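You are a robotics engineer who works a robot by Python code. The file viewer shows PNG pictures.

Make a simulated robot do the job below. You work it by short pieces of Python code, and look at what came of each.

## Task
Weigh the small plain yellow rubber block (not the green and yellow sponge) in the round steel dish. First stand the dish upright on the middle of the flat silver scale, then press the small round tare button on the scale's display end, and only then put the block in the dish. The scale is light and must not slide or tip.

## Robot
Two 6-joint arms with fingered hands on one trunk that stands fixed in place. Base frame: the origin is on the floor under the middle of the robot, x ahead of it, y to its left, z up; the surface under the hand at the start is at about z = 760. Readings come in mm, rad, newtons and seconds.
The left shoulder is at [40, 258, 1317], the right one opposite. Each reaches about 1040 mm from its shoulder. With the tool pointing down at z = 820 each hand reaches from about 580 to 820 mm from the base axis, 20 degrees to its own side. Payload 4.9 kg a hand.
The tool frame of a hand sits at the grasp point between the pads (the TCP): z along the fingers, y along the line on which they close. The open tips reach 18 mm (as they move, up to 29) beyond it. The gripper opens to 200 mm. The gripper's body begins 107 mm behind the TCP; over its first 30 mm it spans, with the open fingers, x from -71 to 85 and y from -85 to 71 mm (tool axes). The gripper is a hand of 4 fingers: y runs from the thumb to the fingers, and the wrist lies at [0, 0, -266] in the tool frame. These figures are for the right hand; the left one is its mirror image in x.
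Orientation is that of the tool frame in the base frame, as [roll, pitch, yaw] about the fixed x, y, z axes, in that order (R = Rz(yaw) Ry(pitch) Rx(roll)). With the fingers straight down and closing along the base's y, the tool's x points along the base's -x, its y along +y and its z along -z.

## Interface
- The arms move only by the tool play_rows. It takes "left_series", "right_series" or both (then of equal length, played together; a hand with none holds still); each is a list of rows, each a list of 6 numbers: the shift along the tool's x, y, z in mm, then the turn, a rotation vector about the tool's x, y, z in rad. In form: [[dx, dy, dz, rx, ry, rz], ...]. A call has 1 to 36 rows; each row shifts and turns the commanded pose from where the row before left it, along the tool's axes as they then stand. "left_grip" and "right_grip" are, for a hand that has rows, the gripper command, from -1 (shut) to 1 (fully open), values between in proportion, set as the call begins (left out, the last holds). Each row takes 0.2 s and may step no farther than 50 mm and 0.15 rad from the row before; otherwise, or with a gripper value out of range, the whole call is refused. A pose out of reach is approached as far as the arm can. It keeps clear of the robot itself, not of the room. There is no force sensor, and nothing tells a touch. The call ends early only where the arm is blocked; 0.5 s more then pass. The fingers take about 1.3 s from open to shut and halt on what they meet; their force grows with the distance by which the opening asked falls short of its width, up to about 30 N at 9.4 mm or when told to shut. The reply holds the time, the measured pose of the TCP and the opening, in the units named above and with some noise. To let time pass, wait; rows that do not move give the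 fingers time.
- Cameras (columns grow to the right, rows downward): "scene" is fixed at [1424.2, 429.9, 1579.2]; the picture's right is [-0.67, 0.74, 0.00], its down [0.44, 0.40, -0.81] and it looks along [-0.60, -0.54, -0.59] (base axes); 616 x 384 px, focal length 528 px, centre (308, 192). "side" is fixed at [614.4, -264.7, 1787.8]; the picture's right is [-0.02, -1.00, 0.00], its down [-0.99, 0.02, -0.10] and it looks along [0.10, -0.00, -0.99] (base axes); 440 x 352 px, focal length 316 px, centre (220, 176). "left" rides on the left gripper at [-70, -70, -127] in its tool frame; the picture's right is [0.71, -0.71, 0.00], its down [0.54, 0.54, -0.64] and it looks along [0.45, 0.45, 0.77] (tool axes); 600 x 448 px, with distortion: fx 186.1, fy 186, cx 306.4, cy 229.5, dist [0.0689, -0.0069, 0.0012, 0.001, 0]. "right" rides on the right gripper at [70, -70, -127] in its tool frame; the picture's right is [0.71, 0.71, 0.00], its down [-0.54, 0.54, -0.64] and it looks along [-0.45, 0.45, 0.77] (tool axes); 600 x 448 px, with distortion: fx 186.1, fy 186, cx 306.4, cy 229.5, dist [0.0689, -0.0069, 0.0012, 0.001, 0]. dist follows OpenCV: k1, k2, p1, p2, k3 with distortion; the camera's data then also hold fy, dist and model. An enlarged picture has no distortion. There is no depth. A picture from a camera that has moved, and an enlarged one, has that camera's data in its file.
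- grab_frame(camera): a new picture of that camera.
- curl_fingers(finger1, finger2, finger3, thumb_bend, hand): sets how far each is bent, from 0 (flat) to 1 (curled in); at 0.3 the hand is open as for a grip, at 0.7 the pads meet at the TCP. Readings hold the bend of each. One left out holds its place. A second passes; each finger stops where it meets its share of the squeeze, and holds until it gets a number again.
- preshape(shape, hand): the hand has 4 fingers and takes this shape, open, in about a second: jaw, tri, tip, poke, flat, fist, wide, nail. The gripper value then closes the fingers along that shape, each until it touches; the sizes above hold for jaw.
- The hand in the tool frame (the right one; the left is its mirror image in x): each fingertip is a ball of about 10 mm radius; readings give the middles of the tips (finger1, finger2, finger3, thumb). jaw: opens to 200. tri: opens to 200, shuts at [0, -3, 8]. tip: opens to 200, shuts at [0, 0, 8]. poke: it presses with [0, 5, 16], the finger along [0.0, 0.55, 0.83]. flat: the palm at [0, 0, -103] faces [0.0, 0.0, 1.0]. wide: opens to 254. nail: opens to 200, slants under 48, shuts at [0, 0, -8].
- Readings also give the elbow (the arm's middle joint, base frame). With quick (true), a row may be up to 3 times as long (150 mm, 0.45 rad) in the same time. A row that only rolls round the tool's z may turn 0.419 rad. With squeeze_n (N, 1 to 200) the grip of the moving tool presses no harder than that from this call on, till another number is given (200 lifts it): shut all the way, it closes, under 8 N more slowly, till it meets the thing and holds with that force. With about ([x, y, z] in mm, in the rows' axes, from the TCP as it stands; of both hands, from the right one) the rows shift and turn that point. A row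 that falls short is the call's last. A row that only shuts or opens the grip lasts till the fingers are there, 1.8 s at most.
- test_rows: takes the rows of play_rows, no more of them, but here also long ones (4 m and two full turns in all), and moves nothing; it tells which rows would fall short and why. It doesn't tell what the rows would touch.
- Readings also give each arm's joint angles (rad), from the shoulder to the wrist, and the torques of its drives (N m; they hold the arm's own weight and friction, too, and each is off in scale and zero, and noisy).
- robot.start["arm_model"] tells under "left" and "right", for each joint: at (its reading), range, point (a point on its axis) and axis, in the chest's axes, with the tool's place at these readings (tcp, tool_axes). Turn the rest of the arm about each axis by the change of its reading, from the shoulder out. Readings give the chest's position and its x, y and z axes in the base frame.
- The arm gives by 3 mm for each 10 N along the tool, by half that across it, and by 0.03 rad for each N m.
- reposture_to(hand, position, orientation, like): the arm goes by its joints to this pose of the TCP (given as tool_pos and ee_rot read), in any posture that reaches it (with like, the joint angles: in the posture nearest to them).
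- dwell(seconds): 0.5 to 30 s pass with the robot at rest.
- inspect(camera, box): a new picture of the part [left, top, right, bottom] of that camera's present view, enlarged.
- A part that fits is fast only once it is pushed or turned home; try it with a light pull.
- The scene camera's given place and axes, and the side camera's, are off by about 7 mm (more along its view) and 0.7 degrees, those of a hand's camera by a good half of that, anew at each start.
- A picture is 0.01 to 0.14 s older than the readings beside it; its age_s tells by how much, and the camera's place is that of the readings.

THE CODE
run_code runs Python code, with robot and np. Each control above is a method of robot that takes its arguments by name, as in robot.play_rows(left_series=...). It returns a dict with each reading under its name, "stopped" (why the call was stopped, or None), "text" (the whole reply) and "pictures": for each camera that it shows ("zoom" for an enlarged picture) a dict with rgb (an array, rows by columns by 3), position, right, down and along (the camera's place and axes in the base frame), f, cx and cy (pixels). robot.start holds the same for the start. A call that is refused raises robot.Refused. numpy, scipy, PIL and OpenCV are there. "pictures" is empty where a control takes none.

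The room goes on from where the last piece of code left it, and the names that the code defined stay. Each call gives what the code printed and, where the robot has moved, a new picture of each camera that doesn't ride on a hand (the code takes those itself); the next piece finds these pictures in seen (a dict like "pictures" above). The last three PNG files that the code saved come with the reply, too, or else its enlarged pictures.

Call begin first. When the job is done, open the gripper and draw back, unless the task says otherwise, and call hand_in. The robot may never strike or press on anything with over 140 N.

Request:
begin()

```text
The code runs in /workdir/runs/start0.
time: 0.0
left_tool_pos: [736.2, 19.8, 1022.6]
left_ee_rot: [3.141, -0.001, 2.68]
left_finger_gap: 199.7
left_shape: jaw
left_bend: [0.3, 0.3, 0.3, 0.3]
left_fingertips: [[-110.0, 0.1, 7.7], [-0.3, 109.2, 8.2], [109.5, 0.5, 7.8], [-0.3, -109.6, 8.8]]
left_joint angles: [1.094, -0.36, 0.0, 0.791, 0.78, -2.456, 2.327]
left_joint torques: [28.56, -5.99, 1.38, 11.35, 0.58, 0.13, -0.29]
left_elbow: [365.3, 130.1, 1185.3]
right_tool_pos: [497.0, -566.3, 1018.4]
right_ee_rot: [-3.141, 0.0, 2.681]
right_finger_gap: 199.8
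right_shape: jaw
right_bend: [0.3, 0.3, 0.3, 0.3]
right_fingertips: [[109.4, 0.4, 7.6], [0.5, 109.1, 8.0], [-108.9, -0.7, 7.4], [0.2, -110.3, 8.5]]
right_joint angles: [-0.419, 2.04, 0.0, 1.723, 2.33, -1.281, -0.6]
right_joint torques: [17.5, 17.05, 2.4, -5.03, 0.15, 0.01, 0.02]
right_elbow: [138.0, -595.6, 1458.0]
chest position: [-1.0, -0.2, 1316.6]
chest axes: [[1.0, 0.0, 0.0], [0.0, 1.0, 0.0], [0.0, 0.0, 1.0]]
at 0 s; pictures: scene, side
```

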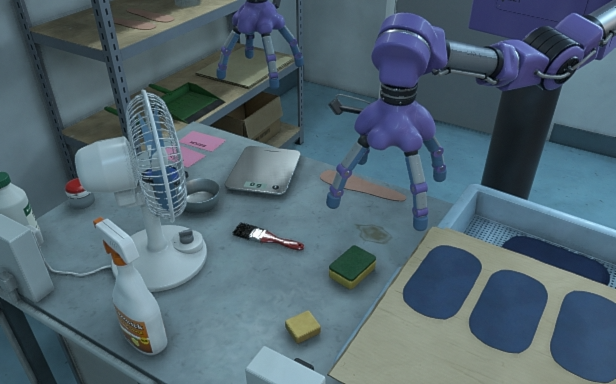

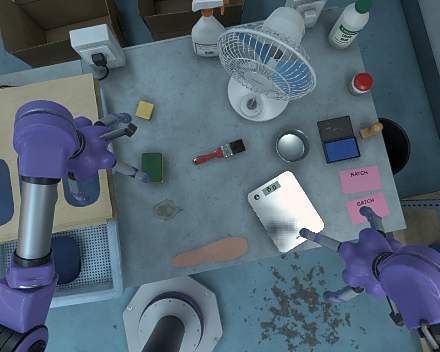

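```python
import numpy as np, cv2
from PIL import Image
print(robot.start.keys())
print(robot.start['arm_model'])
for k,v in robot.start['pictures'].items():
    print(k,{a:b for a,b in v.items() if a!='rgb'})
def save(p,name):
    Image.fromarray(np.asarray(p['rgb']).astype(np.uint8)).save(name)
r=robot.inspect(camera='side',box=[230,110,350,260]); save(r['pictures']['zoom'],'a.png'); print({a:b for a,b in r['pictures']['zoom'].items() if a!='rgb'}, r['pictures']['zoom']['rgb'].shape)
r=robot.inspect(camera='scene',box=[170,130,330,230]); save(r['pictures']['zoom'],'b.png')
r=robot.grab_frame(camera='right'); save(r['pictures']['right'],'c.png'); print({a:b for a,b in r['pictures']['right'].items() if a!='rgb'})
```

```text
dict_keys(['stopped', 'text', 'time', 'left_tool_pos', 'left_ee_rot', 'left_finger_gap', 'left_shape', 'left_bend', 'left_fingertips', 'left_joint angles', 'left_joint torques', 'left_elbow', 'right_tool_pos', 'right_ee_rot', 'right_finger_gap', 'right_shape', 'right_bend', 'right_fingertips', 'right_joint angles', 'right_joint torques', 'right_elbow', 'chest position', 'chest axes', 'pictures', 'arm_model'])
{'left': {'at': [1.09467, -0.35919, 0.0, 0.79133, 0.77946, -2.45655, 2.32617], 'range': [[-1.15192, 2.96706], [-0.40143, 2.56563], [0.0, 0.0], [0.03491, 2.51327], [-2.86234, 2.86234], [-2.86234, 2.86234], [-3.00197, 3.00197]], 'point': [[40.0, 181.6, 0.0], [40.0, 258.1, 0.0], [133.2, 218.7, -48.0], [365.5, 126.9, -131.0], [490.3, 87.3, -119.4], [736.7, 20.4, -30.0], [736.7, 20.4, -85.0]], 'axis': [[0.0, -1.0, 0.0], [0.4584, 0.0, 0.8887], [0.0, 0.0, 0.0], [-0.3124, -0.9362, 0.1611], [-0.9109, 0.2471, -0.3304], [-0.8121, -0.3008, 0.5001], [0.0, -0.0003, 1.0]], 'slides': [False, False, False, False, False, False, False], 'tcp': [736.7, 20.5, -295.8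], 'tool_axes': [[-0.8957, 0.4447, 0.0001], [0.4447, 0.8957, 0.0002], [0.0, 0.0003, -1.0]]}, 'right': {'at': [-0.41853, 2.04029, 0.0, 1.72264, 2.33054, -1.28125, -0.60004], 'range': [[-1.15192, 2.96706], [-0.40143, 2.56563], [0.0, 0.0], [0.03491, 2.51327], [-2.86234, 2.86234], [-2.86234, 2.86234], [-3.00197, 3.00197]], 'point': [[40.0, -181.7, 0.0], [40.0, -258.1, 0.0], [60.6, -358.0, 46.3], [138.6, -590.9, 141.0], [260.5, -602.6, 93.2], [497.3, -566.1, -32.3], [497.3, -566.1, -87.3]], 'axis': [[0.0, -1.0, 0.0], [-0.9137, 0.0, 0.4064], [0.0, 0.0, 0.0], [0.3624, 0.4525, 0.8148], [0.8754, 0.1348, -0.4642], [0.4225, -0.7558, -0.5002], [0.0, 0.0001, -1.0]], 'slides': [False, False, False, False, False, False, False], 'tcp': [497.3, -566.1, -298.1], 'tool_axes': [[-0.8956, 0.4449, 0.0], [0.4449, 0.8956, 0.0001], [0.0, 0.0001, -1.0]]}}
scene {'position': array([1424.2,  429.9, 1579.2]), 'right': array([-0.6678,  0.7444,  0.    ]), 'down': array([ 0.4411,  0.3958, -0.8055]), 'along': array([-0.5996, -0.5379, -0.5926]), 'f': 527.5, 'cx': 308.0, 'cy': 192.0, 'age_s': 0.068}
right {'position': array([ 404. , -596.1, 1146.3]), 'right': array([-0.3184,  0.9479, -0.0013]), 'down': array([0.7265, 0.2449, 0.642 ]), 'along': array([ 0.6089,  0.2035, -0.7667]), 'f': 186.1, 'cx': 306.4, 'cy': 229.5, 'fy': 186.0, 'dist': array([ 0.0689, -0.0069,  0.0012,  0.001 ,  0.    ]), 'model': 'radial', 'age_s': 0.024}
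left {'position': array([ 768.7,  -73.5, 1147.8]), 'right': array([-0.9475, -0.3199,  0.0027]), 'down': array([-0.2431,  0.7255,  0.6439]), 'along': array([-0.208 ,  0.6095, -0.7651]), 'f': 186.1, 'cx': 306.4, 'cy': 229.5, 'fy': 186.0, 'dist': array([ 0.0689, -0.0069,  0.0012,  0.001 ,  0.    ]), 'model': 'radial', 'age_s': 0.024}
side {'position': array([ 614.4, -264.7, 1787.8]), 'right': array([-0.0158, -0.9999,  0.    ]), 'down': array([-0.9948,  0.0157, -0.101 ]), 'along': array([ 0.101 , -0.0016, -0.9949]), 'f': 315.7, 'cx': 220.0, 'cy': 176.0, 'age_s': 0.085}
{'position': array([ 614.4, -264.7, 1787.8]), 'right': array([-0.0158, -0.9999,  0.    ]), 'down': array([-0.9948,  0.0157, -0.101 ]), 'along': array([ 0.101 , -0.0016, -0.9949]), 'f': 740.9, 'cx': 55.7, 'cy': 154.9, 'age_s': 0.085} (352, 440, 3)
{'position': array([ 404. , -596.1, 1146.3]), 'right': array([-0.3184,  0.9479, -0.0013]), 'down': array([0.7265, 0.2449, 0.642 ]), 'along': array([ 0.6089,  0.2035, -0.7667]), 'f': 186.1, 'cx': 306.4, 'cy': 229.5, 'fy': 186.0, 'dist': array([ 0.0689, -0.0069,  0.0012,  0.001 ,  0.    ]), 'model': 'radial', 'age_s': 0.024}
at 0 s; pictures: a.png, b.png, c.png
```

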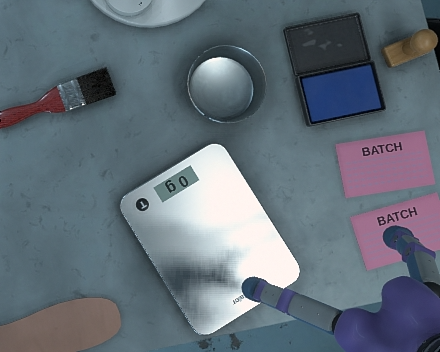

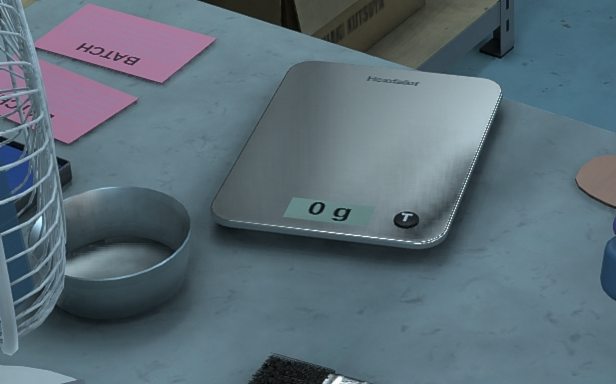

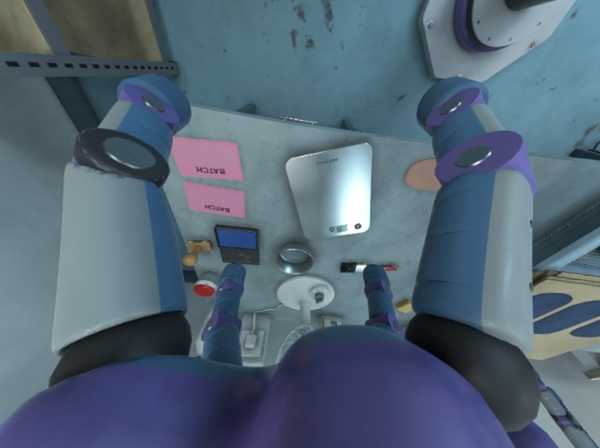

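```python
from scipy.spatial.transform import Rotation as Rot
def ray(p,u,v):
    if 'dist' in p and p['dist'] is not None:
        K=np.array([[p['f'],0,p['cx']],[0,p.get('fy',p['f']),p['cy']],[0,0,1]])
        x,y=cv2.undistortPointsIter(np.array([[[u,v]]],float),K,np.array(p['dist'],float),None,None,(3,100,1e-9))[0,0]
    else:
        x=(u-p['cx'])/p['f']; y=(v-p['cy'])/p['f']
    d=np.array(p['right'])*x+np.array(p['down'])*y+np.array(p['along'])
    return np.array(p['position'],float), d/np.linalg.norm(d)
def hit(p,u,v,z):
    o,d=ray(p,u,v); return o+d*(z-o[2])/d[2]
def proj(p,X):
    X=np.atleast_2d(np.array(X,float))-p['position']
    c=np.stack([X@p['right'],X@p['down'],X@p['along']],1)
    K=np.array([[p['f'],0,p['cx']],[0,p.get('fy',p['f']),p['cy']],[0,0,1]])
    uv,_=cv2.projectPoints(c,np.zeros(3),np.zeros(3),K,np.array(p.get('dist',np.zeros(5)),float))
    return uv[:,0]
def tri(*obs):
    A=np.zeros((3,3));b=np.zeros(3);rs=[]
    for p,u,v in obs:
        o,d=ray(p,u,v);M=np.eye(3)-np.outer(d,d);A+=M;b+=M@o;rs.append((o,M))
    X=np.linalg.solve(A,b)
    return X,[round(float(np.linalg.norm(M@(X-o))),1) for o,M in rs]
def zoom(cam,box,name=None,sc=1):
    p=robot.inspect(camera=cam,box=[int(b) for b in box])['pictures']['zoom']
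    if name:
        im=Image.fromarray(np.asarray(p['rgb']).astype(np.uint8))
        if sc!=1: im=im.resize((im.width*sc,im.height*sc),Image.LANCZOS)
        im.save(name)
    return p
Z1=zoom('side',[240,120,340,260],'a.png',2)
Z2=zoom('scene',[170,130,320,230],'b.png',2)
Z3=zoom('right',[260,135,390,285],'c.png',2)
for z in (Z1,Z2,Z3): print({a:b for a,b in z.items() if a!='rgb'})
```

```text
{'position': array([ 614.4, -264.7, 1787.8]), 'right': array([-0.0158, -0.9999,  0.    ]), 'down': array([-0.9948,  0.0157, -0.101 ]), 'along': array([ 0.101 , -0.0016, -0.9949]), 'f': 793.8, 'cx': 44.0, 'cy': 140.8, 'age_s': 0.085}
{'position': array([1424.2,  429.9, 1579.2]), 'right': array([-0.6678,  0.7444,  0.    ]), 'down': array([ 0.4411,  0.3958, -0.8055]), 'along': array([-0.5996, -0.5379, -0.5926]), 'f': 2025.7, 'cx': 549.9, 'cy': 238.1, 'age_s': 0.068}
{'position': array([ 404. , -596.1, 1146.3]), 'right': array([-0.3184,  0.9479, -0.0013]), 'down': array([0.7265, 0.2449, 0.642 ]), 'along': array([ 0.6089,  0.2035, -0.7667]), 'f': 561.3, 'cx': 245.5, 'cy': 280.7, 'age_s': 0.024}
at 0 s; pictures: a.png, b.png, c.png
```

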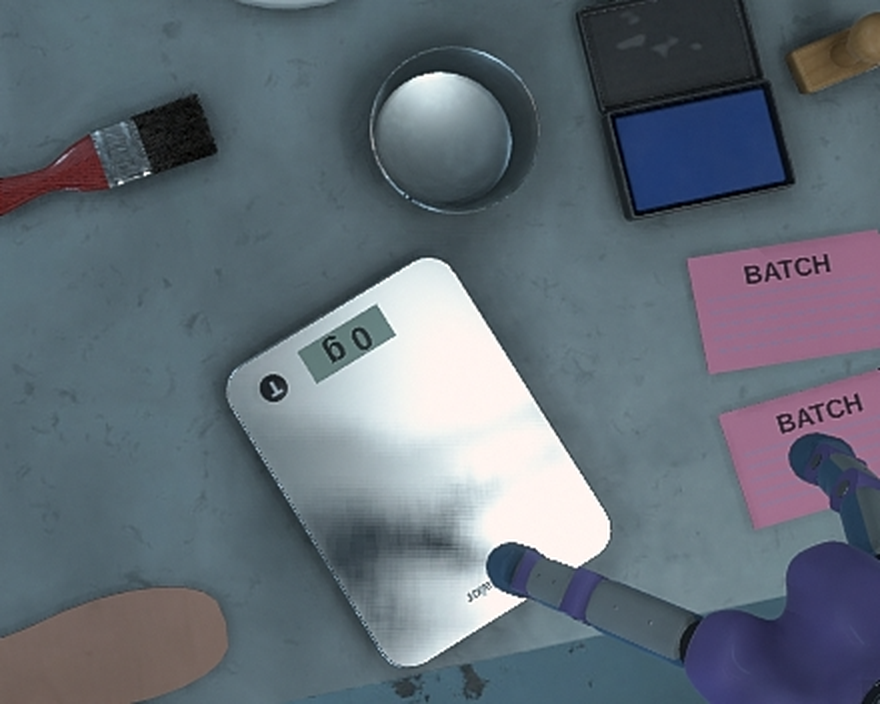

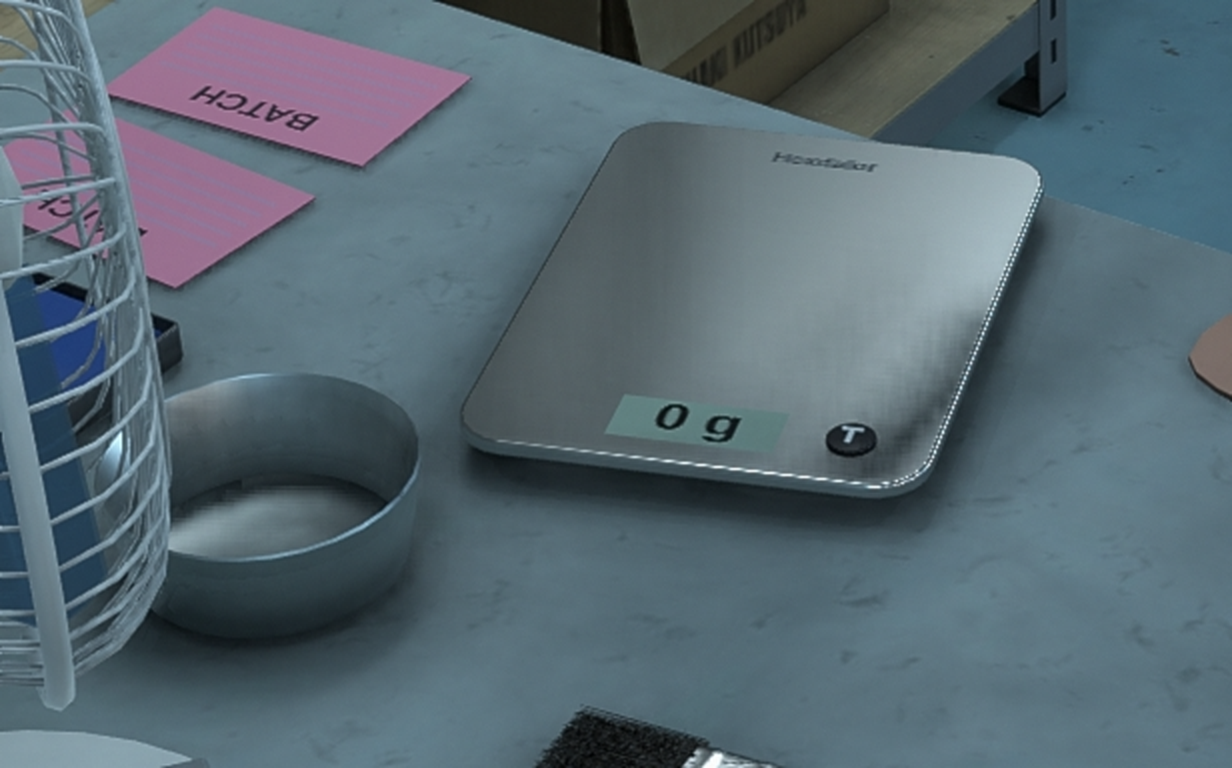

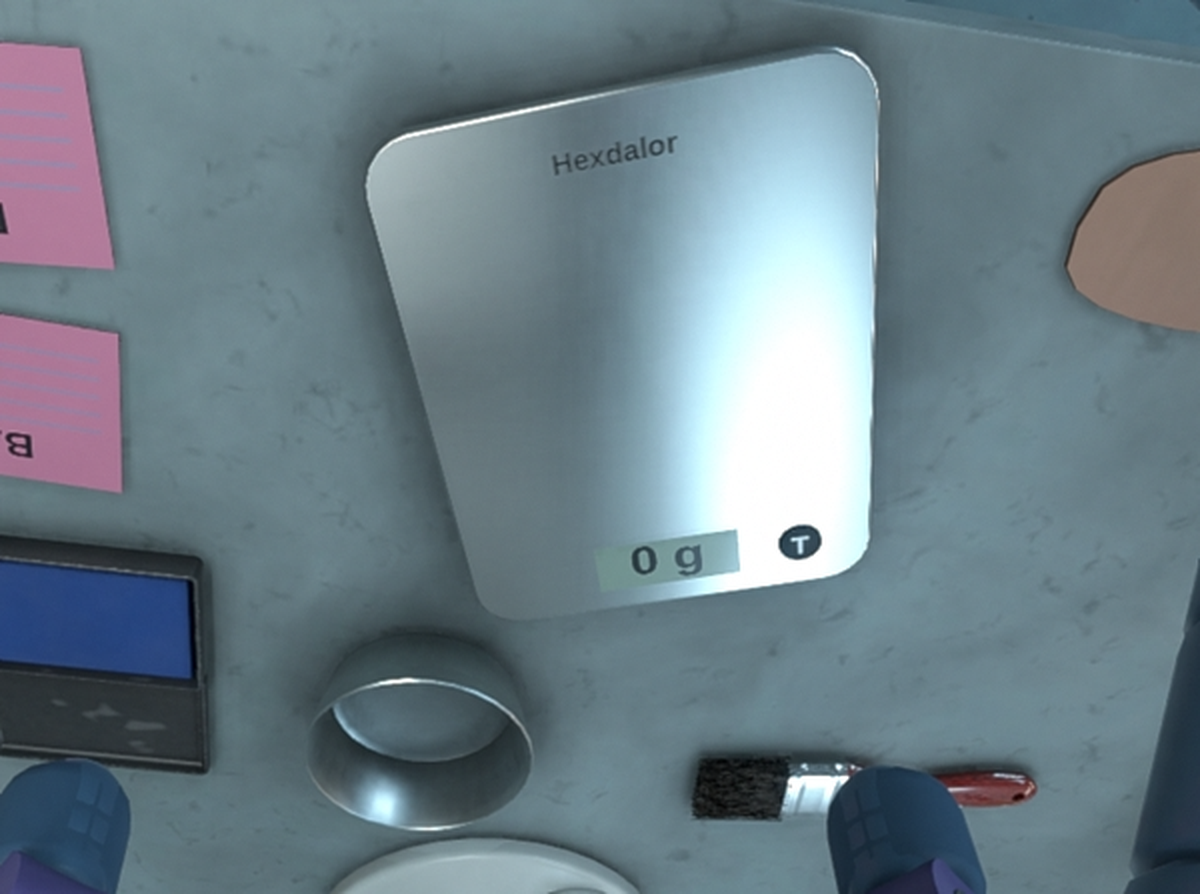

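```python
def T(*obs): 
    X,r=tri(*[(p,u/2,v/2) for p,u,v in obs]); return X.round(1),r
print('button',T((Z1,273.5,388),(Z2,851,437),(Z3,800,542)))
print('disp c1',T((Z1,378,305),(Z2,605,433),(Z3,602,592)))
print('disp c2',T((Z1,396,335),(Z2,624,394),(Z3,596,547)))
print('disp c3',T((Z1,316,383),(Z2,789,413),(Z3,737,529)))
print('disp c4',T((Z1,298,351),(Z2,773,452),(Z3,740,572)))
print('card',T((Z1,688,257),(Z2,176,288),(Z3,122,492)))
print('card',T((Z1,708,373),(Z2,315,199),(Z3,119,334)))
print('card',T((Z1,720,414),(Z2,362,167),(Z3,115,269)))
print('card',T((Z1,755,529),(Z2,471,77),(Z3,80,47)))
print('dish rim',T((Z1,454.5,129.5),(Z2,258,467),(Z3,420,753)))
for z in (760,770,780):
  print(z,[hit(Z1,u/2,v/2,z).round(1) for u,v in [(273.5,388),(688,257),(454.5,129.5)]])
Z4=zoom('side',[120,80,180,190],'a.png',2)
Z5=zoom('scene',[270,240,390,355],'b.png',2)
r=robot.grab_frame(camera='left'); save(r['pictures']['left'],'c.png'); L0=r['pictures']['left']
```

```text
button (array([ 647.3, -380. ,  774.7]), [3.4, 1.9, 3.4])
disp c1 (array([ 700.2, -447.8,  772.9]), [4.3, 2.6, 3.0])
disp c2 (array([ 679.7, -459.5,  771.8]), [3.6, 1.5, 3.0])
disp c3 (array([ 650.3, -407.4,  773.2]), [3.3, 1.8, 3.1])
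disp c4 (array([ 670.6, -395.8,  773.7]), [4.0, 2.2, 3.1])
card (array([ 728.3, -656.3,  753.2]), [3.7, 4.3, 1.4])
card (array([ 652.9, -667.1,  750.9]), [2.7, 2.9, 1.2])
card (array([ 625.9, -672.4,  750.7]), [3.8, 3.3, 1.5])
card (array([ 551.2, -693.2,  748.4]), [2.6, 1.7, 1.1])
dish rim (array([ 808.5, -497.7,  792.2]), [3.3, 2.6, 1.5])
760 [array([ 647.7, -385.1,  760. ]), array([ 728.7, -657.6,  760. ]), array([ 815.4, -508.7,  760. ])]
770 [array([ 647.4, -384. ,  770. ]), array([ 727.6, -653.8,  770. ]), array([ 813.4, -506.4,  770. ])]
780 [array([ 647.1, -382.8,  780. ]), array([ 726.5, -650. ,  780. ]), array([ 811.5, -504. ,  780. ])]
at 0 s; pictures: a.png, b.png, c.png
```

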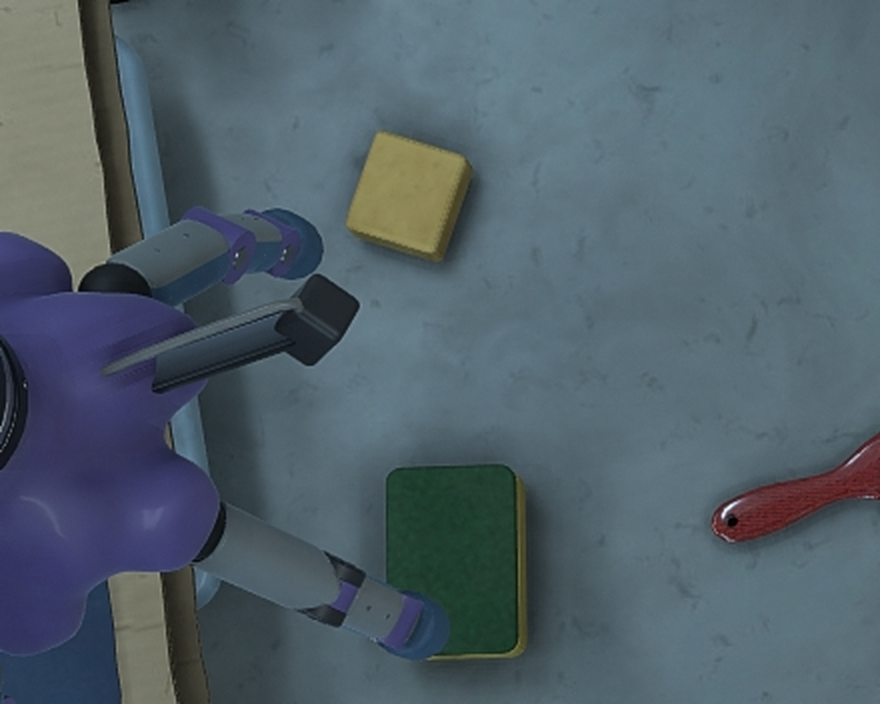

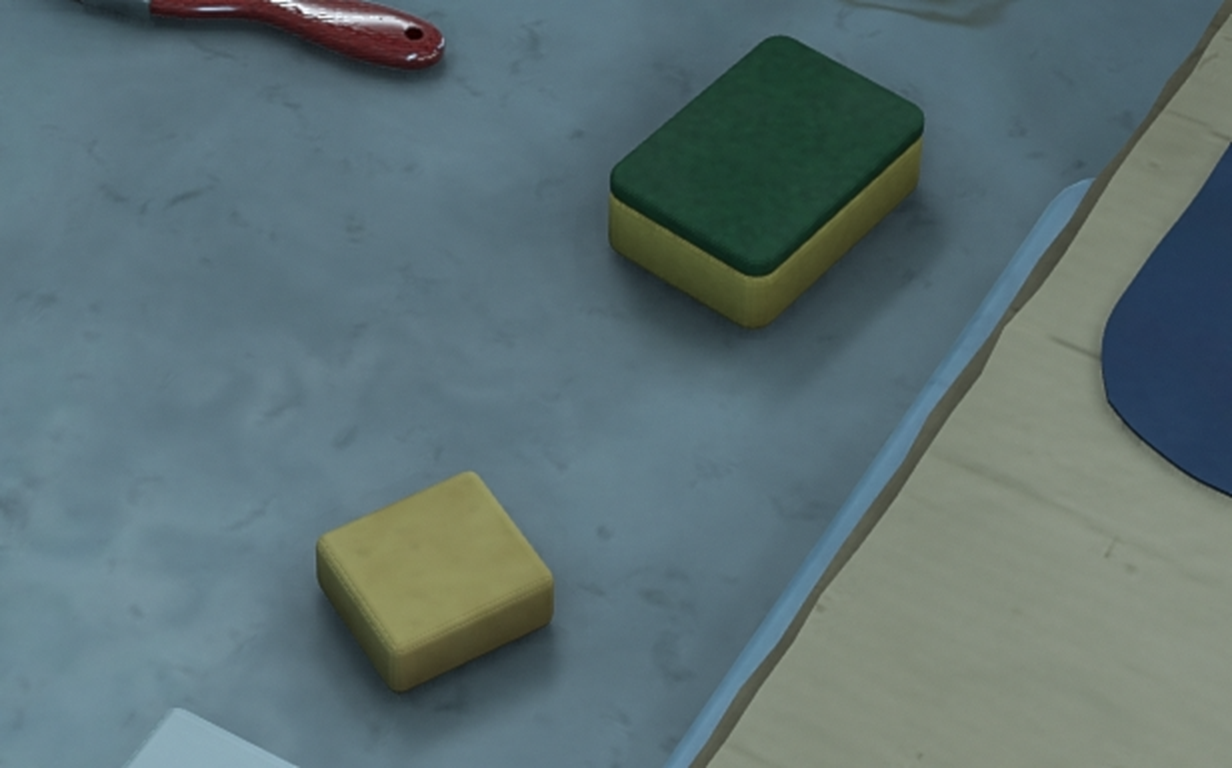

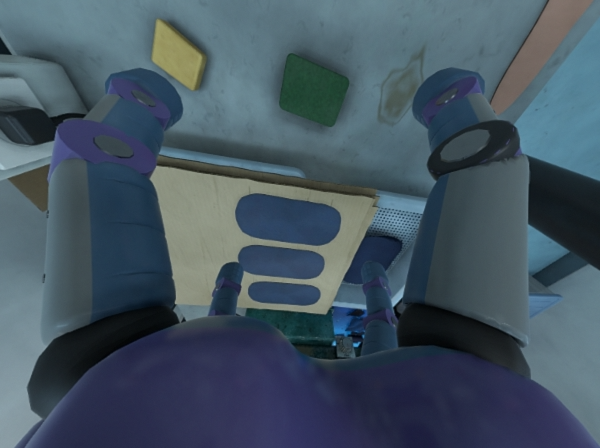

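```python
for a,b in [((380,131),(399,653)),((466,156),(318,542)),((434,251),(471,472)),((347,226),(552,579))]:
    print(T((Z4,*a),(Z5,*b)))
S0=robot.start['pictures']['scene'];D0=robot.start['pictures']['side']
print('board corner',tri((S0,433,227),(D0,116,217),(L0,377,196)))
Z6=zoom('side',[205,0,335,160],'a.png',2)
Z7=zoom('scene',[60,80,260,300],'b.png',2)
```

```text
(array([969.5,  -7.2, 778.5]), [2.2, 2.2])
(array([955.8, -51.5, 777.9]), [2.1, 2.1])
(array([906.5, -35.8, 777.7]), [1.5, 1.5])
(array([920.5,   8.4, 778.2]), [1.1, 1.1])
board corner (array([592.076101  ,  47.45599305, 843.65116042]), [1.7, 3.2, 4.1])
at 0 s; pictures: a.png, b.png
```

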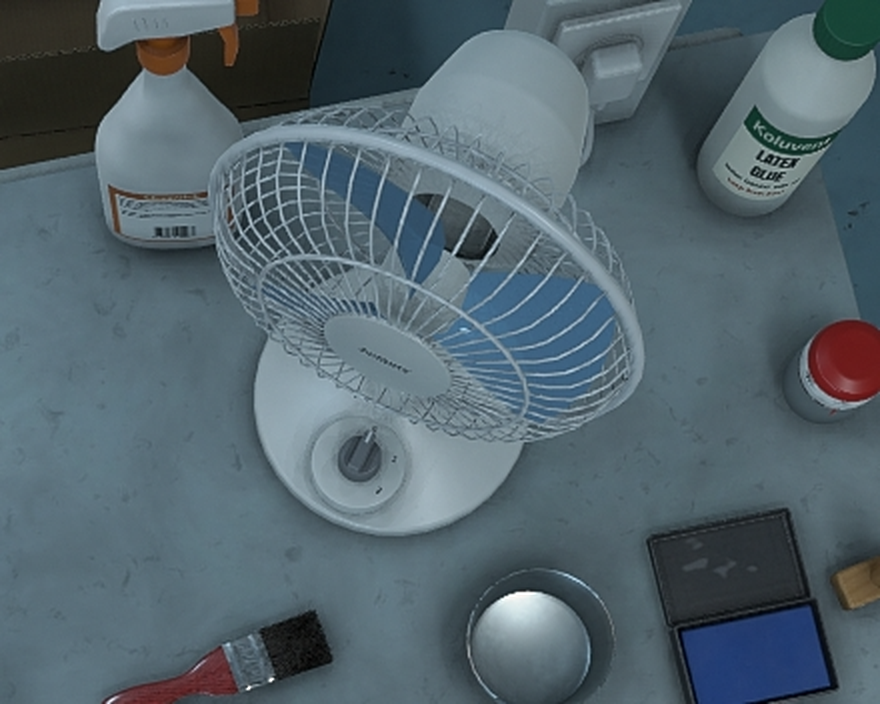

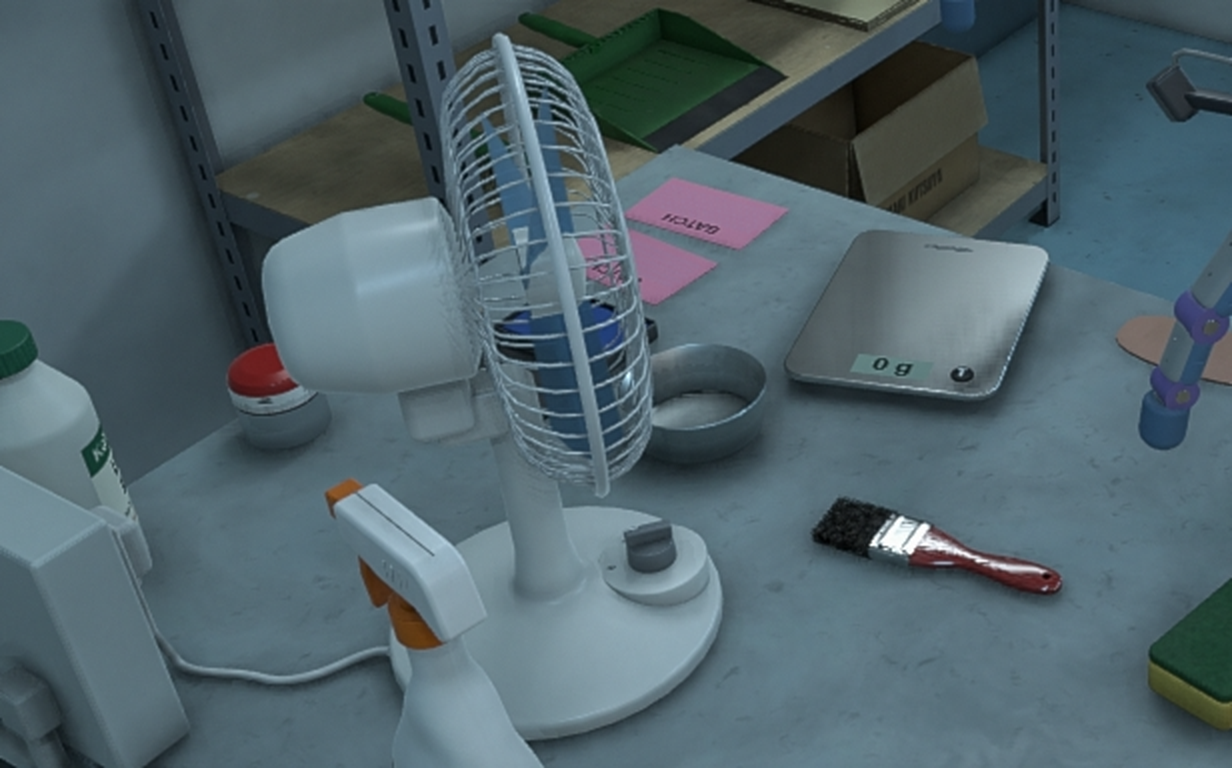

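```python
AM=robot.start['arm_model']; CH=np.array([0,0,1317.])
def fk(h,q,full=False):
    m=AM[h]; R=np.eye(3); t=np.zeros(3); pts=[]
    for i in range(7):
        a=np.array(m['axis'][i],float); p=np.array(m['point'][i],float)
        pts.append(R@p+t+CH)
        if np.linalg.norm(a)<.1: continue
        Ri=Rot.from_rotvec(a/np.linalg.norm(a)*(q[i]-m['at'][i])).as_matrix()
        t=R@(p-Ri@p)+t; R=R@Ri
    P=R@np.array(m['tcp'])+t+CH; RR=R@np.array(m['tool_axes']).T
    return (P,RR,pts) if full else (P,RR)
for h in ('left','right'):
    q=list(AM[h]['at'])
    print(fk(h,robot.start[h+'_joint angles']))
    for e in (0.035,0.1,0.2,0.3,0.5,0.8):
        q[3]=e; P,RR,pts=fk(h,q,True); print(h,e,np.linalg.norm(pts[5]-pts[1]).round(1))
Z8=zoom('left',[130,5,230,100],'a.png',2)
print({a:b for a,b in Z8.items() if a!='rgb'})
```

```text
(array([ 736.28202635,   19.63650771, 1020.69624115]), array([[-8.95768298e-01,  4.44561399e-01, -9.47588014e-04],
       [ 4.44562231e-01,  8.95767876e-01, -9.06547756e-04],
       [ 4.12392746e-04, -1.30202847e-03, -9.99999185e-01]]))
left 0.035 772.0
left 0.1 773.3
left 0.2 773.7
left 0.3 772.1
left 0.5 763.3
left 0.8 735.7
(array([ 497.11425216, -566.00989085, 1018.54833852]), array([[-8.95716083e-01,  4.44666126e-01, -3.71066877e-04],
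       [ 4.44666110e-01,  8.95716147e-01,  1.28429432e-04],
       [ 3.44988811e-04, -3.95245573e-05, -9.99999928e-01]]))
right 0.035 772.0
right 0.1 773.3
right 0.2 773.7
right 0.3 772.1
right 0.5 763.3
right 0.8 735.7
{'position': array([ 768.7,  -73.5, 1147.8]), 'right': array([-0.9475, -0.3199,  0.0027]), 'down': array([-0.2431,  0.7255,  0.6439]), 'along': array([-0.208 ,  0.6095, -0.7651]), 'f': 955.6, 'cx': 906.0, 'cy': 1069.8, 'age_s': 0.024}
at 0 s; pictures: a.png
```

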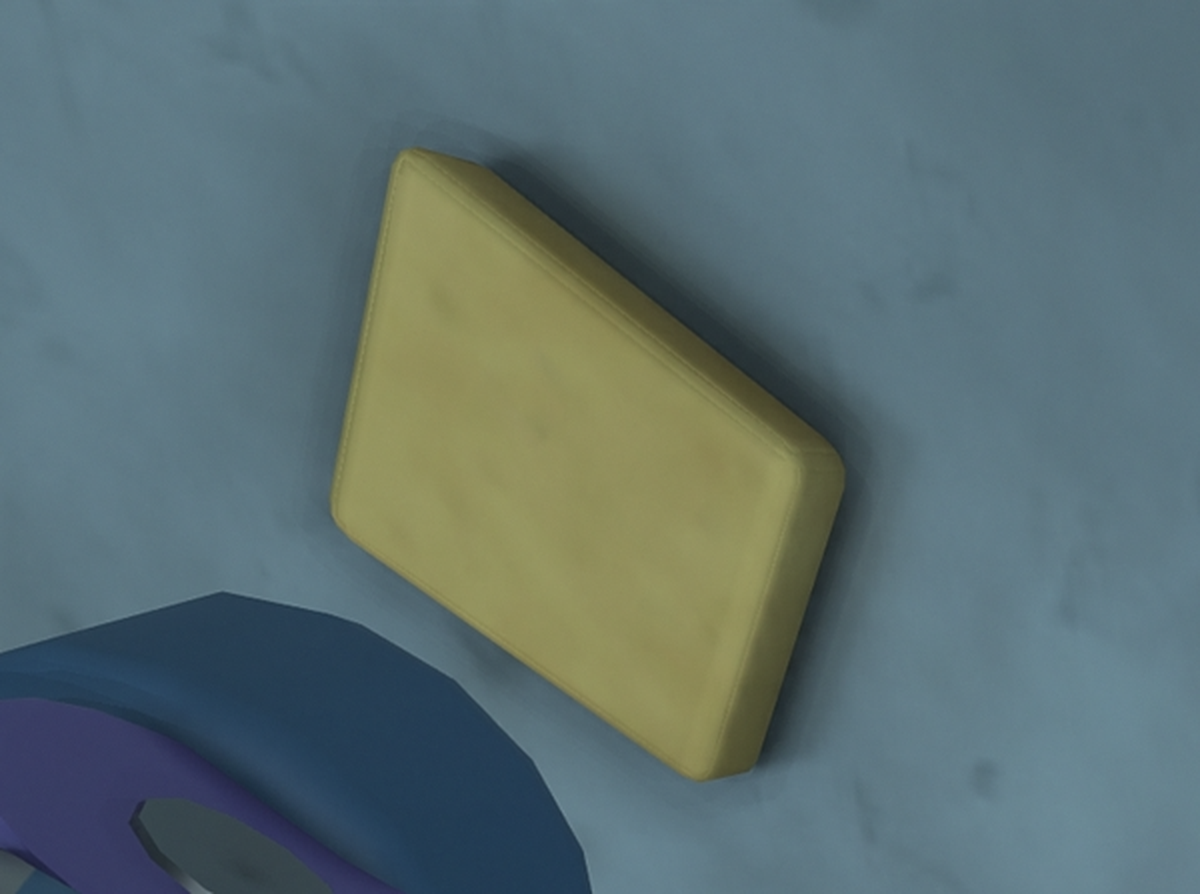

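```python
for a,b,c in [((380,131),(399,653),(335,518)),((466,156),(318,542),(408,153)),((434,251),(471,472),(795,462)),((347,226),(552,579),(703,778))]:
    print(T((Z4,*a),(Z5,*b),(Z8,*c)), hit(Z8,c[0]/2,c[1]/2,780).round(1))
from scipy.optimize import least_squares
pa=[(215,185),(235,148),(290,133),(370,148),(450,180),(530,228),(590,280),(630,335),(636,365),(620,400)]
pb=[(502,38),(525,130),(555,250),(580,370),(600,490)]
def res(x):
    c=x[:3];n=np.array([np.cos(x[4])*np.cos(x[3]),np.cos(x[4])*np.sin(x[3]),np.sin(x[4])]);r=x[5]
    u=np.cross(n,[0,0,1]);u/=np.linalg.norm(u);v=np.cross(n,u)
    t=np.linspace(0,2*np.pi,2000);P=c+r*(np.outer(np.cos(t),u)+np.outer(np.sin(t),v))
    out=[]
    for Z,pp in((Z6,pa),(Z7,pb)):
        uv=proj(Z,P)*2
        out+= [np.min(np.linalg.norm(uv-np.array(p),axis=1)) for p in pp]
    return out
s=least_squares(res,[950,-390,1020,2.6,0.1,120],x_scale=[1,1,1,.01,.01,1],diff_step=1e-3);print(s.x,s.fun.round(1));FAN=s.x
print('knob',T((Z6,358,452),(Z7,648,532)))
```

```text
(array([970.6,  -6.7, 780.6]), [2.7, 2.7, 2.0]) [973.2  -6.  780. ]
(array([956.8, -50.9, 779.6]), [2.5, 2.4, 1.7]) [958.4 -50.4 780. ]
(array([907.8, -34.9, 779.4]), [2.4, 1.7, 2.0]) [909.4 -34.  780. ]
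(array([921.6,   9.1, 780. ]), [2.0, 1.2, 1.8]) [923.3  10.  780. ]
[ 9.65065705e+02 -3.82011331e+02  1.02065357e+03  2.65154439e+00
 -3.60263087e-03  1.32754290e+02] [4.6 2.7 4.  0.8 2.8 2.7 0.9 3.1 2.3 3.  0.5 2.6 1.3 1.8 1.7]
knob (array([ 944.2, -368.2,  813.5]), [1.9, 1.9])
at 0 s; pictures: none, as the robot has not moved
```

```python
ST={'r':robot.start}
def upd(r):
    if 'right_tool_pos' in r: ST['r']=r
    if r.get('stopped'): print('STOPPED',r['stopped'])
    return r
def pose(h,r=None):
    r=r or ST['r']; return np.array(r[h+'_tool_pos'],float),Rot.from_euler('xyz',r[h+'_ee_rot']).as_matrix()
def tips(h,r=None):
    r=r or ST['r']; P,R=pose(h,r); return (np.array(r[h+'_fingertips'])@R.T+P).round(1)
for b in [(0,0,0,0),(0.15,0.4,0.5,0.6),(0.7,0.3,0.7,0.3),(1,0.3,0.3,0.3),(0.85,0.3,0.2,0.3),(1,0.3,1,1)]:
    r=upd(robot.curl_fingers(finger1=b[0],finger2=b[1],finger3=b[2],thumb_bend=b[3],hand='right'))
    r=upd(robot.dwell(seconds=0.8))
    print(b,r['right_bend'],r['right_fingertips'])
print(r['text'])
zoom('scene',[190,0,330,110],'a.png',1)
save(robot.grab_frame(camera='right')['pictures']['right'],'b.png')
```

```text
(0, 0, 0, 0) [0.03, 0.03, 0.03, 0.0] [[139.8, -0.1, -10.5], [-0.2, 140.0, -10.6], [-139.6, -0.6, -10.1], [-0.6, -142.2, -13.4]]
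(0.15, 0.4, 0.5, 0.6) [0.15, 0.4, 0.47, 0.6] [[133.6, -0.3, -5.2], [-0.3, 85.4, 7.7], [-65.1, 0.8, 10.2], [0.0, -46.3, 14.0]]
(0.7, 0.3, 0.7, 0.3) [0.5, 0.3, 0.68, 0.31] [[55.8, 0.3, 17.6], [-0.8, 109.5, 7.8], [-12.8, 0.2, 9.7], [-0.7, -115.3, 6.7]]
(1, 0.3, 0.3, 0.3) [0.91, 0.3, 0.36, 0.31] [[-25.8, 0.2, -35.3], [-0.8, 109.5, 7.8], [-93.3, -0.3, 14.8], [-0.7, -115.3, 6.7]]
(0.85, 0.3, 0.2, 0.3) [0.85, 0.3, 0.2, 0.31] [[-18.2, 0.4, -21.4], [-0.8, 109.5, 7.8], [-125.3, 0.2, 0.2], [-0.7, -115.3, 6.7]]
(1, 0.3, 1, 1) [1.0, 0.3, 0.66, 0.93] [[-26.4, 1.9, -62.3], [-0.8, 109.5, 7.8], [-23.6, 0.2, 2.8], [0.8, 22.2, -29.5]]
time: 11.8
left_tool_pos: [736.2, 19.8, 1022.6]
left_ee_rot: [3.141, -0.001, 2.68]
left_finger_gap: 199.7
left_shape: jaw
left_bend: [0.3, 0.3, 0.3, 0.3]
left_fingertips: [[-110.0, 0.1, 7.7], [-0.3, 109.2, 8.2], [109.5, 0.5, 7.8], [-0.3, -109.6, 8.8]]
left_joint angles: [1.094, -0.36, 0.0, 0.791, 0.78, -2.456, 2.327]
left_joint torques: [28.4, -5.89, 1.41, 11.76, 0.62, 0.14, -0.34]
left_elbow: [365.3, 130.1, 1185.3]
right_tool_pos: [497.0, -566.3, 1018.4]
right_ee_rot: [-3.141, 0.0, 2.681]
right_finger_gap: 33.1
right_shape: fingers
right_bend: [1.0, 0.3, 0.66, 0.93]
right_fingertips: [[-26.4, 1.9, -62.3], [-0.8, 109.5, 7.8], [-23.6, 0.2, 2.8], [0.8, 22.2, -29.5]]
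right_joint angles: [-0.419, 2.04, 0.0, 1.723, 2.33, -1.281, -0.6]
right_joint torques: [17.95, 16.9, 1.9, -5.14, 0.24, 0.11, 0.03]
right_elbow: [138.0, -595.6, 1458.0]
chest position: [-1.0, -0.2, 1316.6]
chest axes: [[1.0, 0.0, 0.0], [0.0, 1.0, 0.0], [0.0, 0.0, 1.0]]
at 12 s; pictures: scene, side, a.png, b.png
```

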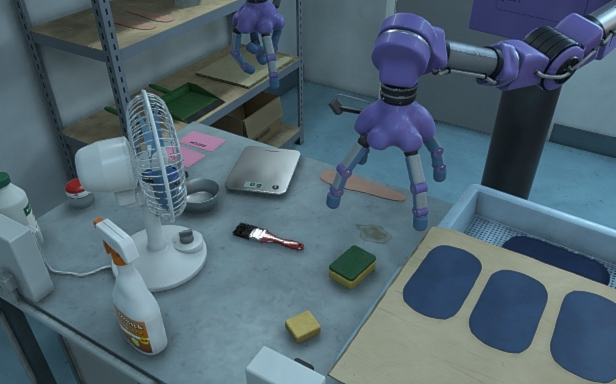

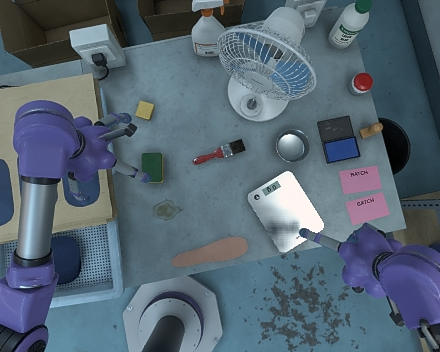

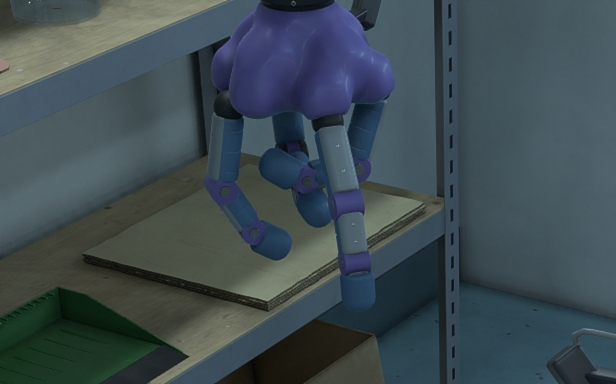

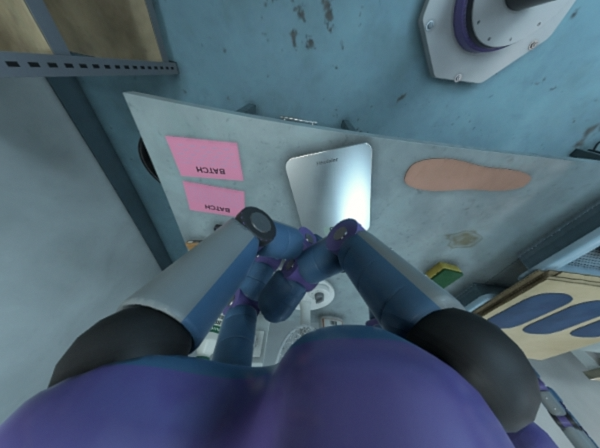

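```python
def grip(h,g,n=1,**kw):
    return upd(robot.play_rows(**{h+'_series':[[0]*6]*n,h+'_grip':g},**kw))
r=upd(robot.preshape(shape='jaw',hand='right')); r=upd(robot.dwell(seconds=1))
print(r['right_fingertips'])
for sh in ('jaw','tri','tip'):
    r=upd(robot.preshape(shape=sh,hand='right'))
    for g in (1,0.3,0.05,-0.5,-0.8,-1):
        r=grip('right',g)
        print(sh,g,r['right_finger_gap'],r['right_bend'],r['right_fingertips'])
    if sh=='tip': zoom('scene',[190,0,330,110],'a.png',1)
r=upd(robot.preshape(shape='poke',hand='right')); r=upd(robot.dwell(seconds=1))
print(r['right_bend'],r['right_fingertips'])
zoom('scene',[190,0,330,110],'b.png',1)
save(robot.grab_frame(camera='right')['pictures']['right'],'c.png')
```

```text
[[109.7, 0.6, 8.7], [0.3, 109.9, 7.4], [-109.6, -0.2, 7.5], [0.1, -109.5, 8.4]]
jaw 1 198.7 [0.3, 0.3, 0.3, 0.29] [[109.7, 0.6, 8.7], [0.3, 109.9, 7.4], [-109.6, -0.2, 7.5], [0.1, -109.5, 8.4]]
jaw 0.3 129.2 [0.44, 0.44, 0.44, 0.44] [[73.6, -0.3, 7.3], [-0.6, 74.4, 7.9], [-74.3, -0.2, 8.0], [-0.7, -75.5, 7.7]]
jaw 0.05 104.3 [0.49, 0.49, 0.49, 0.49] [[61.7, -0.4, 8.3], [-0.4, 62.0, 7.3], [-62.4, -0.2, 7.9], [1.1, -62.0, 8.1]]
jaw -0.5 48.2 [0.61, 0.61, 0.61, 0.6] [[31.6, 0.6, 8.0], [-0.1, 32.3, 7.3], [-32.6, 0.1, 7.5], [0.5, -33.8, 8.2]]
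jaw -0.8 21.6 [0.71, 0.71, 0.71, 0.66] [[12.3, -1.8, 3.2], [0.4, 10.5, 3.6], [-12.2, -1.5, 2.8], [0.1, -13.9, 4.4]]
jaw -1 0.0 [0.68, 0.69, 0.68, 0.7] [[11.7, -0.7, 9.6], [0.4, 9.9, 10.1], [-11.5, 0.5, 9.6], [0.2, -8.5, 9.6]]
tri 1 198.9 [0.3, 0.3, 0.3, 0.3] [[109.8, 0.0, 8.5], [0.0, 108.9, 8.6], [-109.7, -0.2, 7.9], [-0.2, -111.0, 7.8]]
tri 0.3 130.1 [0.44, 0.44, 0.44, 0.44] [[74.0, 0.0, 9.1], [-0.6, 74.0, 8.4], [-74.0, 0.5, 8.8], [0.1, -75.3, 8.9]]
tri 0.05 103.3 [0.49, 0.5, 0.49, 0.49] [[60.8, 0.8, 7.7], [-0.2, 60.6, 8.4], [-61.4, 0.6, 7.3], [-0.1, -62.1, 8.2]]
tri -0.5 49.7 [0.61, 0.61, 0.61, 0.6] [[33.9, 0.5, 8.1], [-0.6, 33.9, 7.5], [-33.8, 0.0, 8.6], [0.3, -33.4, 8.0]]
tri -0.8 18.4 [0.66, 0.66, 0.66, 0.66] [[19.6, 0.6, 8.7], [-0.4, 19.9, 8.2], [-19.7, 0.0, 8.0], [-0.5, -19.9, 7.9]]
tri -1 0.2 [0.69, 0.69, 0.69, 0.7] [[11.7, 0.0, 8.8], [0.3, 10.5, 9.5], [-10.8, 0.1, 9.1], [-0.5, -9.0, 8.9]]
tip 1 199.1 [0.0, 0.3, 0.0, 0.3] [[146.1, 0.2, -13.2], [-0.3, 110.6, 7.6], [-146.1, 0.1, -13.1], [-0.1, -109.6, 8.2]]
tip 0.3 129.8 [0.0, 0.44, 0.0, 0.44] [[142.7, 0.0, -11.0], [-0.2, 74.8, 8.7], [-146.1, 0.1, -13.1], [0.5, -74.4, 8.2]]
tip 0.05 103.0 [0.0, 0.49, 0.0, 0.49] [[146.6, -0.5, -12.5], [0.1, 61.4, 7.9], [-143.7, 0.5, -11.6], [-0.7, -62.4, 7.7]]
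tip -0.5 49.5 [0.0, 0.6, 0.0, 0.6] [[145.8, -0.3, -11.4], [0.2, 33.7, 8.5], [-142.7, -0.1, -9.6], [-0.3, -34.9, 8.3]]
tip -0.8 19.6 [0.0, 0.67, 0.0, 0.66] [[145.8, -0.3, -11.4], [-0.4, 19.1, 8.1], [-147.5, -0.3, -14.4], [0.3, -19.1, 7.9]]
tip -1 0.0 [0.0, 0.7, 0.0, 0.7] [[140.5, 0.5, -9.1], [0.6, 7.9, 8.0], [-141.1, 0.2, -9.3], [-0.5, -4.5, 5.8]]
[0.75, 0.75, 0.75, 0.79] [[35.1, 0.1, -38.7], [0.0, 33.5, -39.1], [-33.4, 0.5, -39.1], [0.3, -0.1, 7.7]]
at 43 s; pictures: scene, side, a.png, b.png, c.png
```

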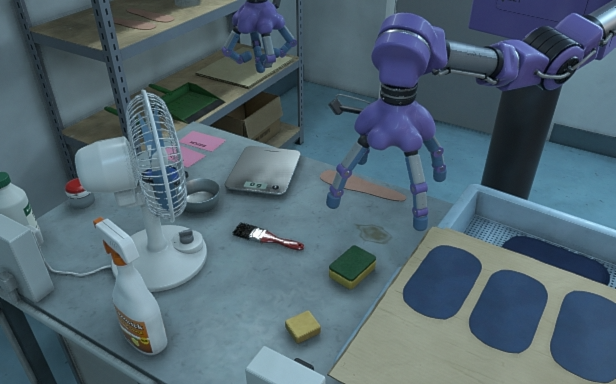

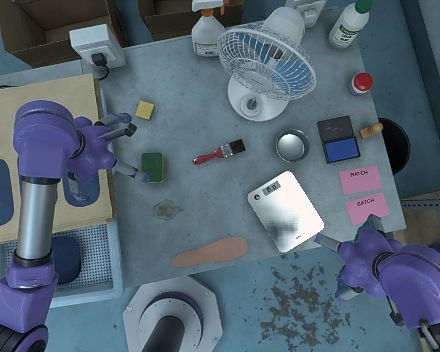

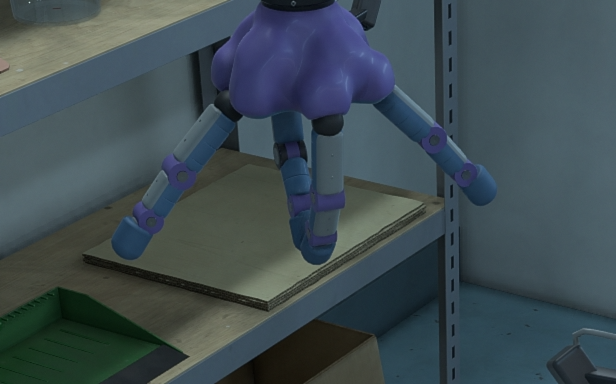

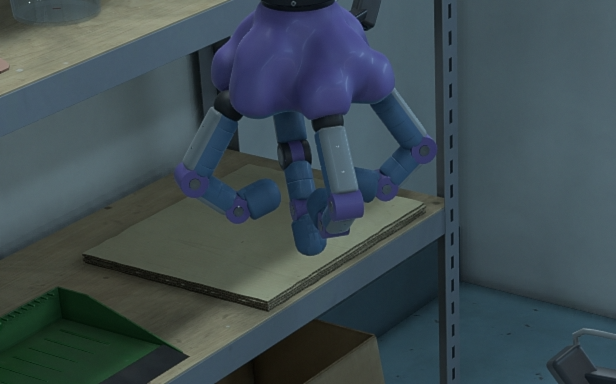

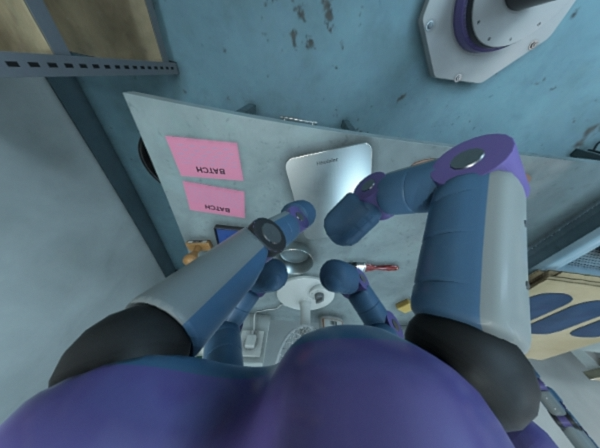

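```python
CMD={h:pose(h,robot.start) for h in('left','right')}
def ori(yaz,tilt=0,taz=0):
    # tool y at azimuth yaz (deg) when pointing down, then tilt so the fingers point toward azimuth taz
    a=np.radians(yaz); y=np.array([np.cos(a),np.sin(a),0]); z=np.array([0,0,-1.]); R=np.stack([np.cross(y,z),y,z],1)
    t=np.radians(taz); ax=np.array([np.sin(t),-np.cos(t),0])
    return Rot.from_rotvec(ax*np.radians(tilt)).as_matrix()@R
def mkrows(P0,R0,P1,R1,step=30,ang=0.1,n=None):
    rv=Rot.from_matrix(R0.T@R1).as_rotvec(); d=np.array(P1,float)-P0
    n=n or max(1,int(np.ceil(max(np.linalg.norm(d)/step,np.linalg.norm(rv)/ang))))
    rows=[];R=R0
    for i in range(n):
        rows.append([float(v) for v in list(R.T@d/n)+list(rv/n)]); R=R@Rot.from_rotvec(rv/n).as_matrix()
    return rows
def test(h,P,R,frm=None):
    P0,R0=frm or CMD[h]
    rows=mkrows(P0,R0,P,R,n=12)
    return robot.test_rows(**{h+'_series':rows})['text']
def move(h,P,R=None,step=30,ang=0.1,g=None,quiet=False,**kw):
    P0,R0=CMD[h]; R=R0 if R is None else R; P=np.array(P,float)
    rows=mkrows(P0,R0,P,R,step,ang)
    for i in range(0,len(rows),36):
        a={h+'_series':rows[i:i+36]}
        if g is not None: a[h+'_grip']=g
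        r=upd(robot.play_rows(**a,**kw))
        if r.get('stopped'): break
    Pm,Rm=pose(h,r); e=Pm-P; ea=np.linalg.norm(Rot.from_matrix(R.T@Rm).as_rotvec())
    if r.get('stopped') or np.linalg.norm(e)>8:
        print(r['text']); CMD[h]=(Pm,Rm); raise RuntimeError('move fell short')
    CMD[h]=(P,R)
    if not quiet: print(h,Pm.round(1),'err',e.round(1),round(ea,4),'q',r[h+'_joint angles'])
    return r
VIEWS=[]
def view(h,name=None):
    p=robot.grab_frame(camera=h)['pictures'][h]; p['tool']=pose(h); p['hand']=h; VIEWS.append(p)
    if name: save(p,name)
    return p
def zat(cam,X,half,name=None,sc=2):
    p=robot.grab_frame(camera=cam)['pictures'][cam]; u,v=proj(p,X)[0]; H,W=p['rgb'].shape[:2]
    hw=half; hh=half*H/W
    u=min(max(u,hw),W-hw); v=min(max(v,hh),H-hh)
    z=zoom(cam,[round(u-hw),round(v-hh),round(u+hw),round(v+hh)],name,sc)
    if cam in('left','right'): z['tool']=pose(cam); z['hand']=cam
    return z
r=upd(robot.preshape(shape='tip',hand='right'))
print(test('right',[620,-470,930],ori(30)))
print(test('right',[620,-470,930],ori(-17,10,-17)))
print(test('right',[757,-482,785],ori(-17,12,-17)))
```

```text
right hand would fall short: row 10, 11, 12 (row 10: joint 2, 4 at its end (1 is at the shoulder); short by 13.0 mm and 0.035 rad; another posture of the arm reaches the last pose)
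right fingertips at the last pose, as now bent (base frame): [[550.0, -349.0, 939.0], [711.0, -417.0, 921.0], [689.0, -588.0, 935.0], [529.0, -522.0, 920.0]]
right hand would fall short: row 12 (row 12: joint 2 at its end (1 is at the shoulder); short by 17.0 mm and 0.122 rad; another posture of the arm reaches the last pose)
right fingertips at the last pose, as now bent (base frame): [[660.0, -335.0, 939.0], [721.0, -501.0, 940.0], [579.0, -601.0, 935.0], [522.0, -440.0, 902.0]]
right hand would fall short: row 6, 7, 8, 9, 10, 11, 12 (row 6: joint 2, 4 at its end (1 is at the shoulder); short by 7.0 mm and 0.017 rad; another posture of the arm reaches the last pose)
right fingertips at the last pose, as now bent (base frame): [[797.0, -346.0, 794.0], [858.0, -513.0, 799.0], [716.0, -613.0, 791.0], [659.0, -452.0, 754.0]]
at 44 s; pictures: scene, side
```

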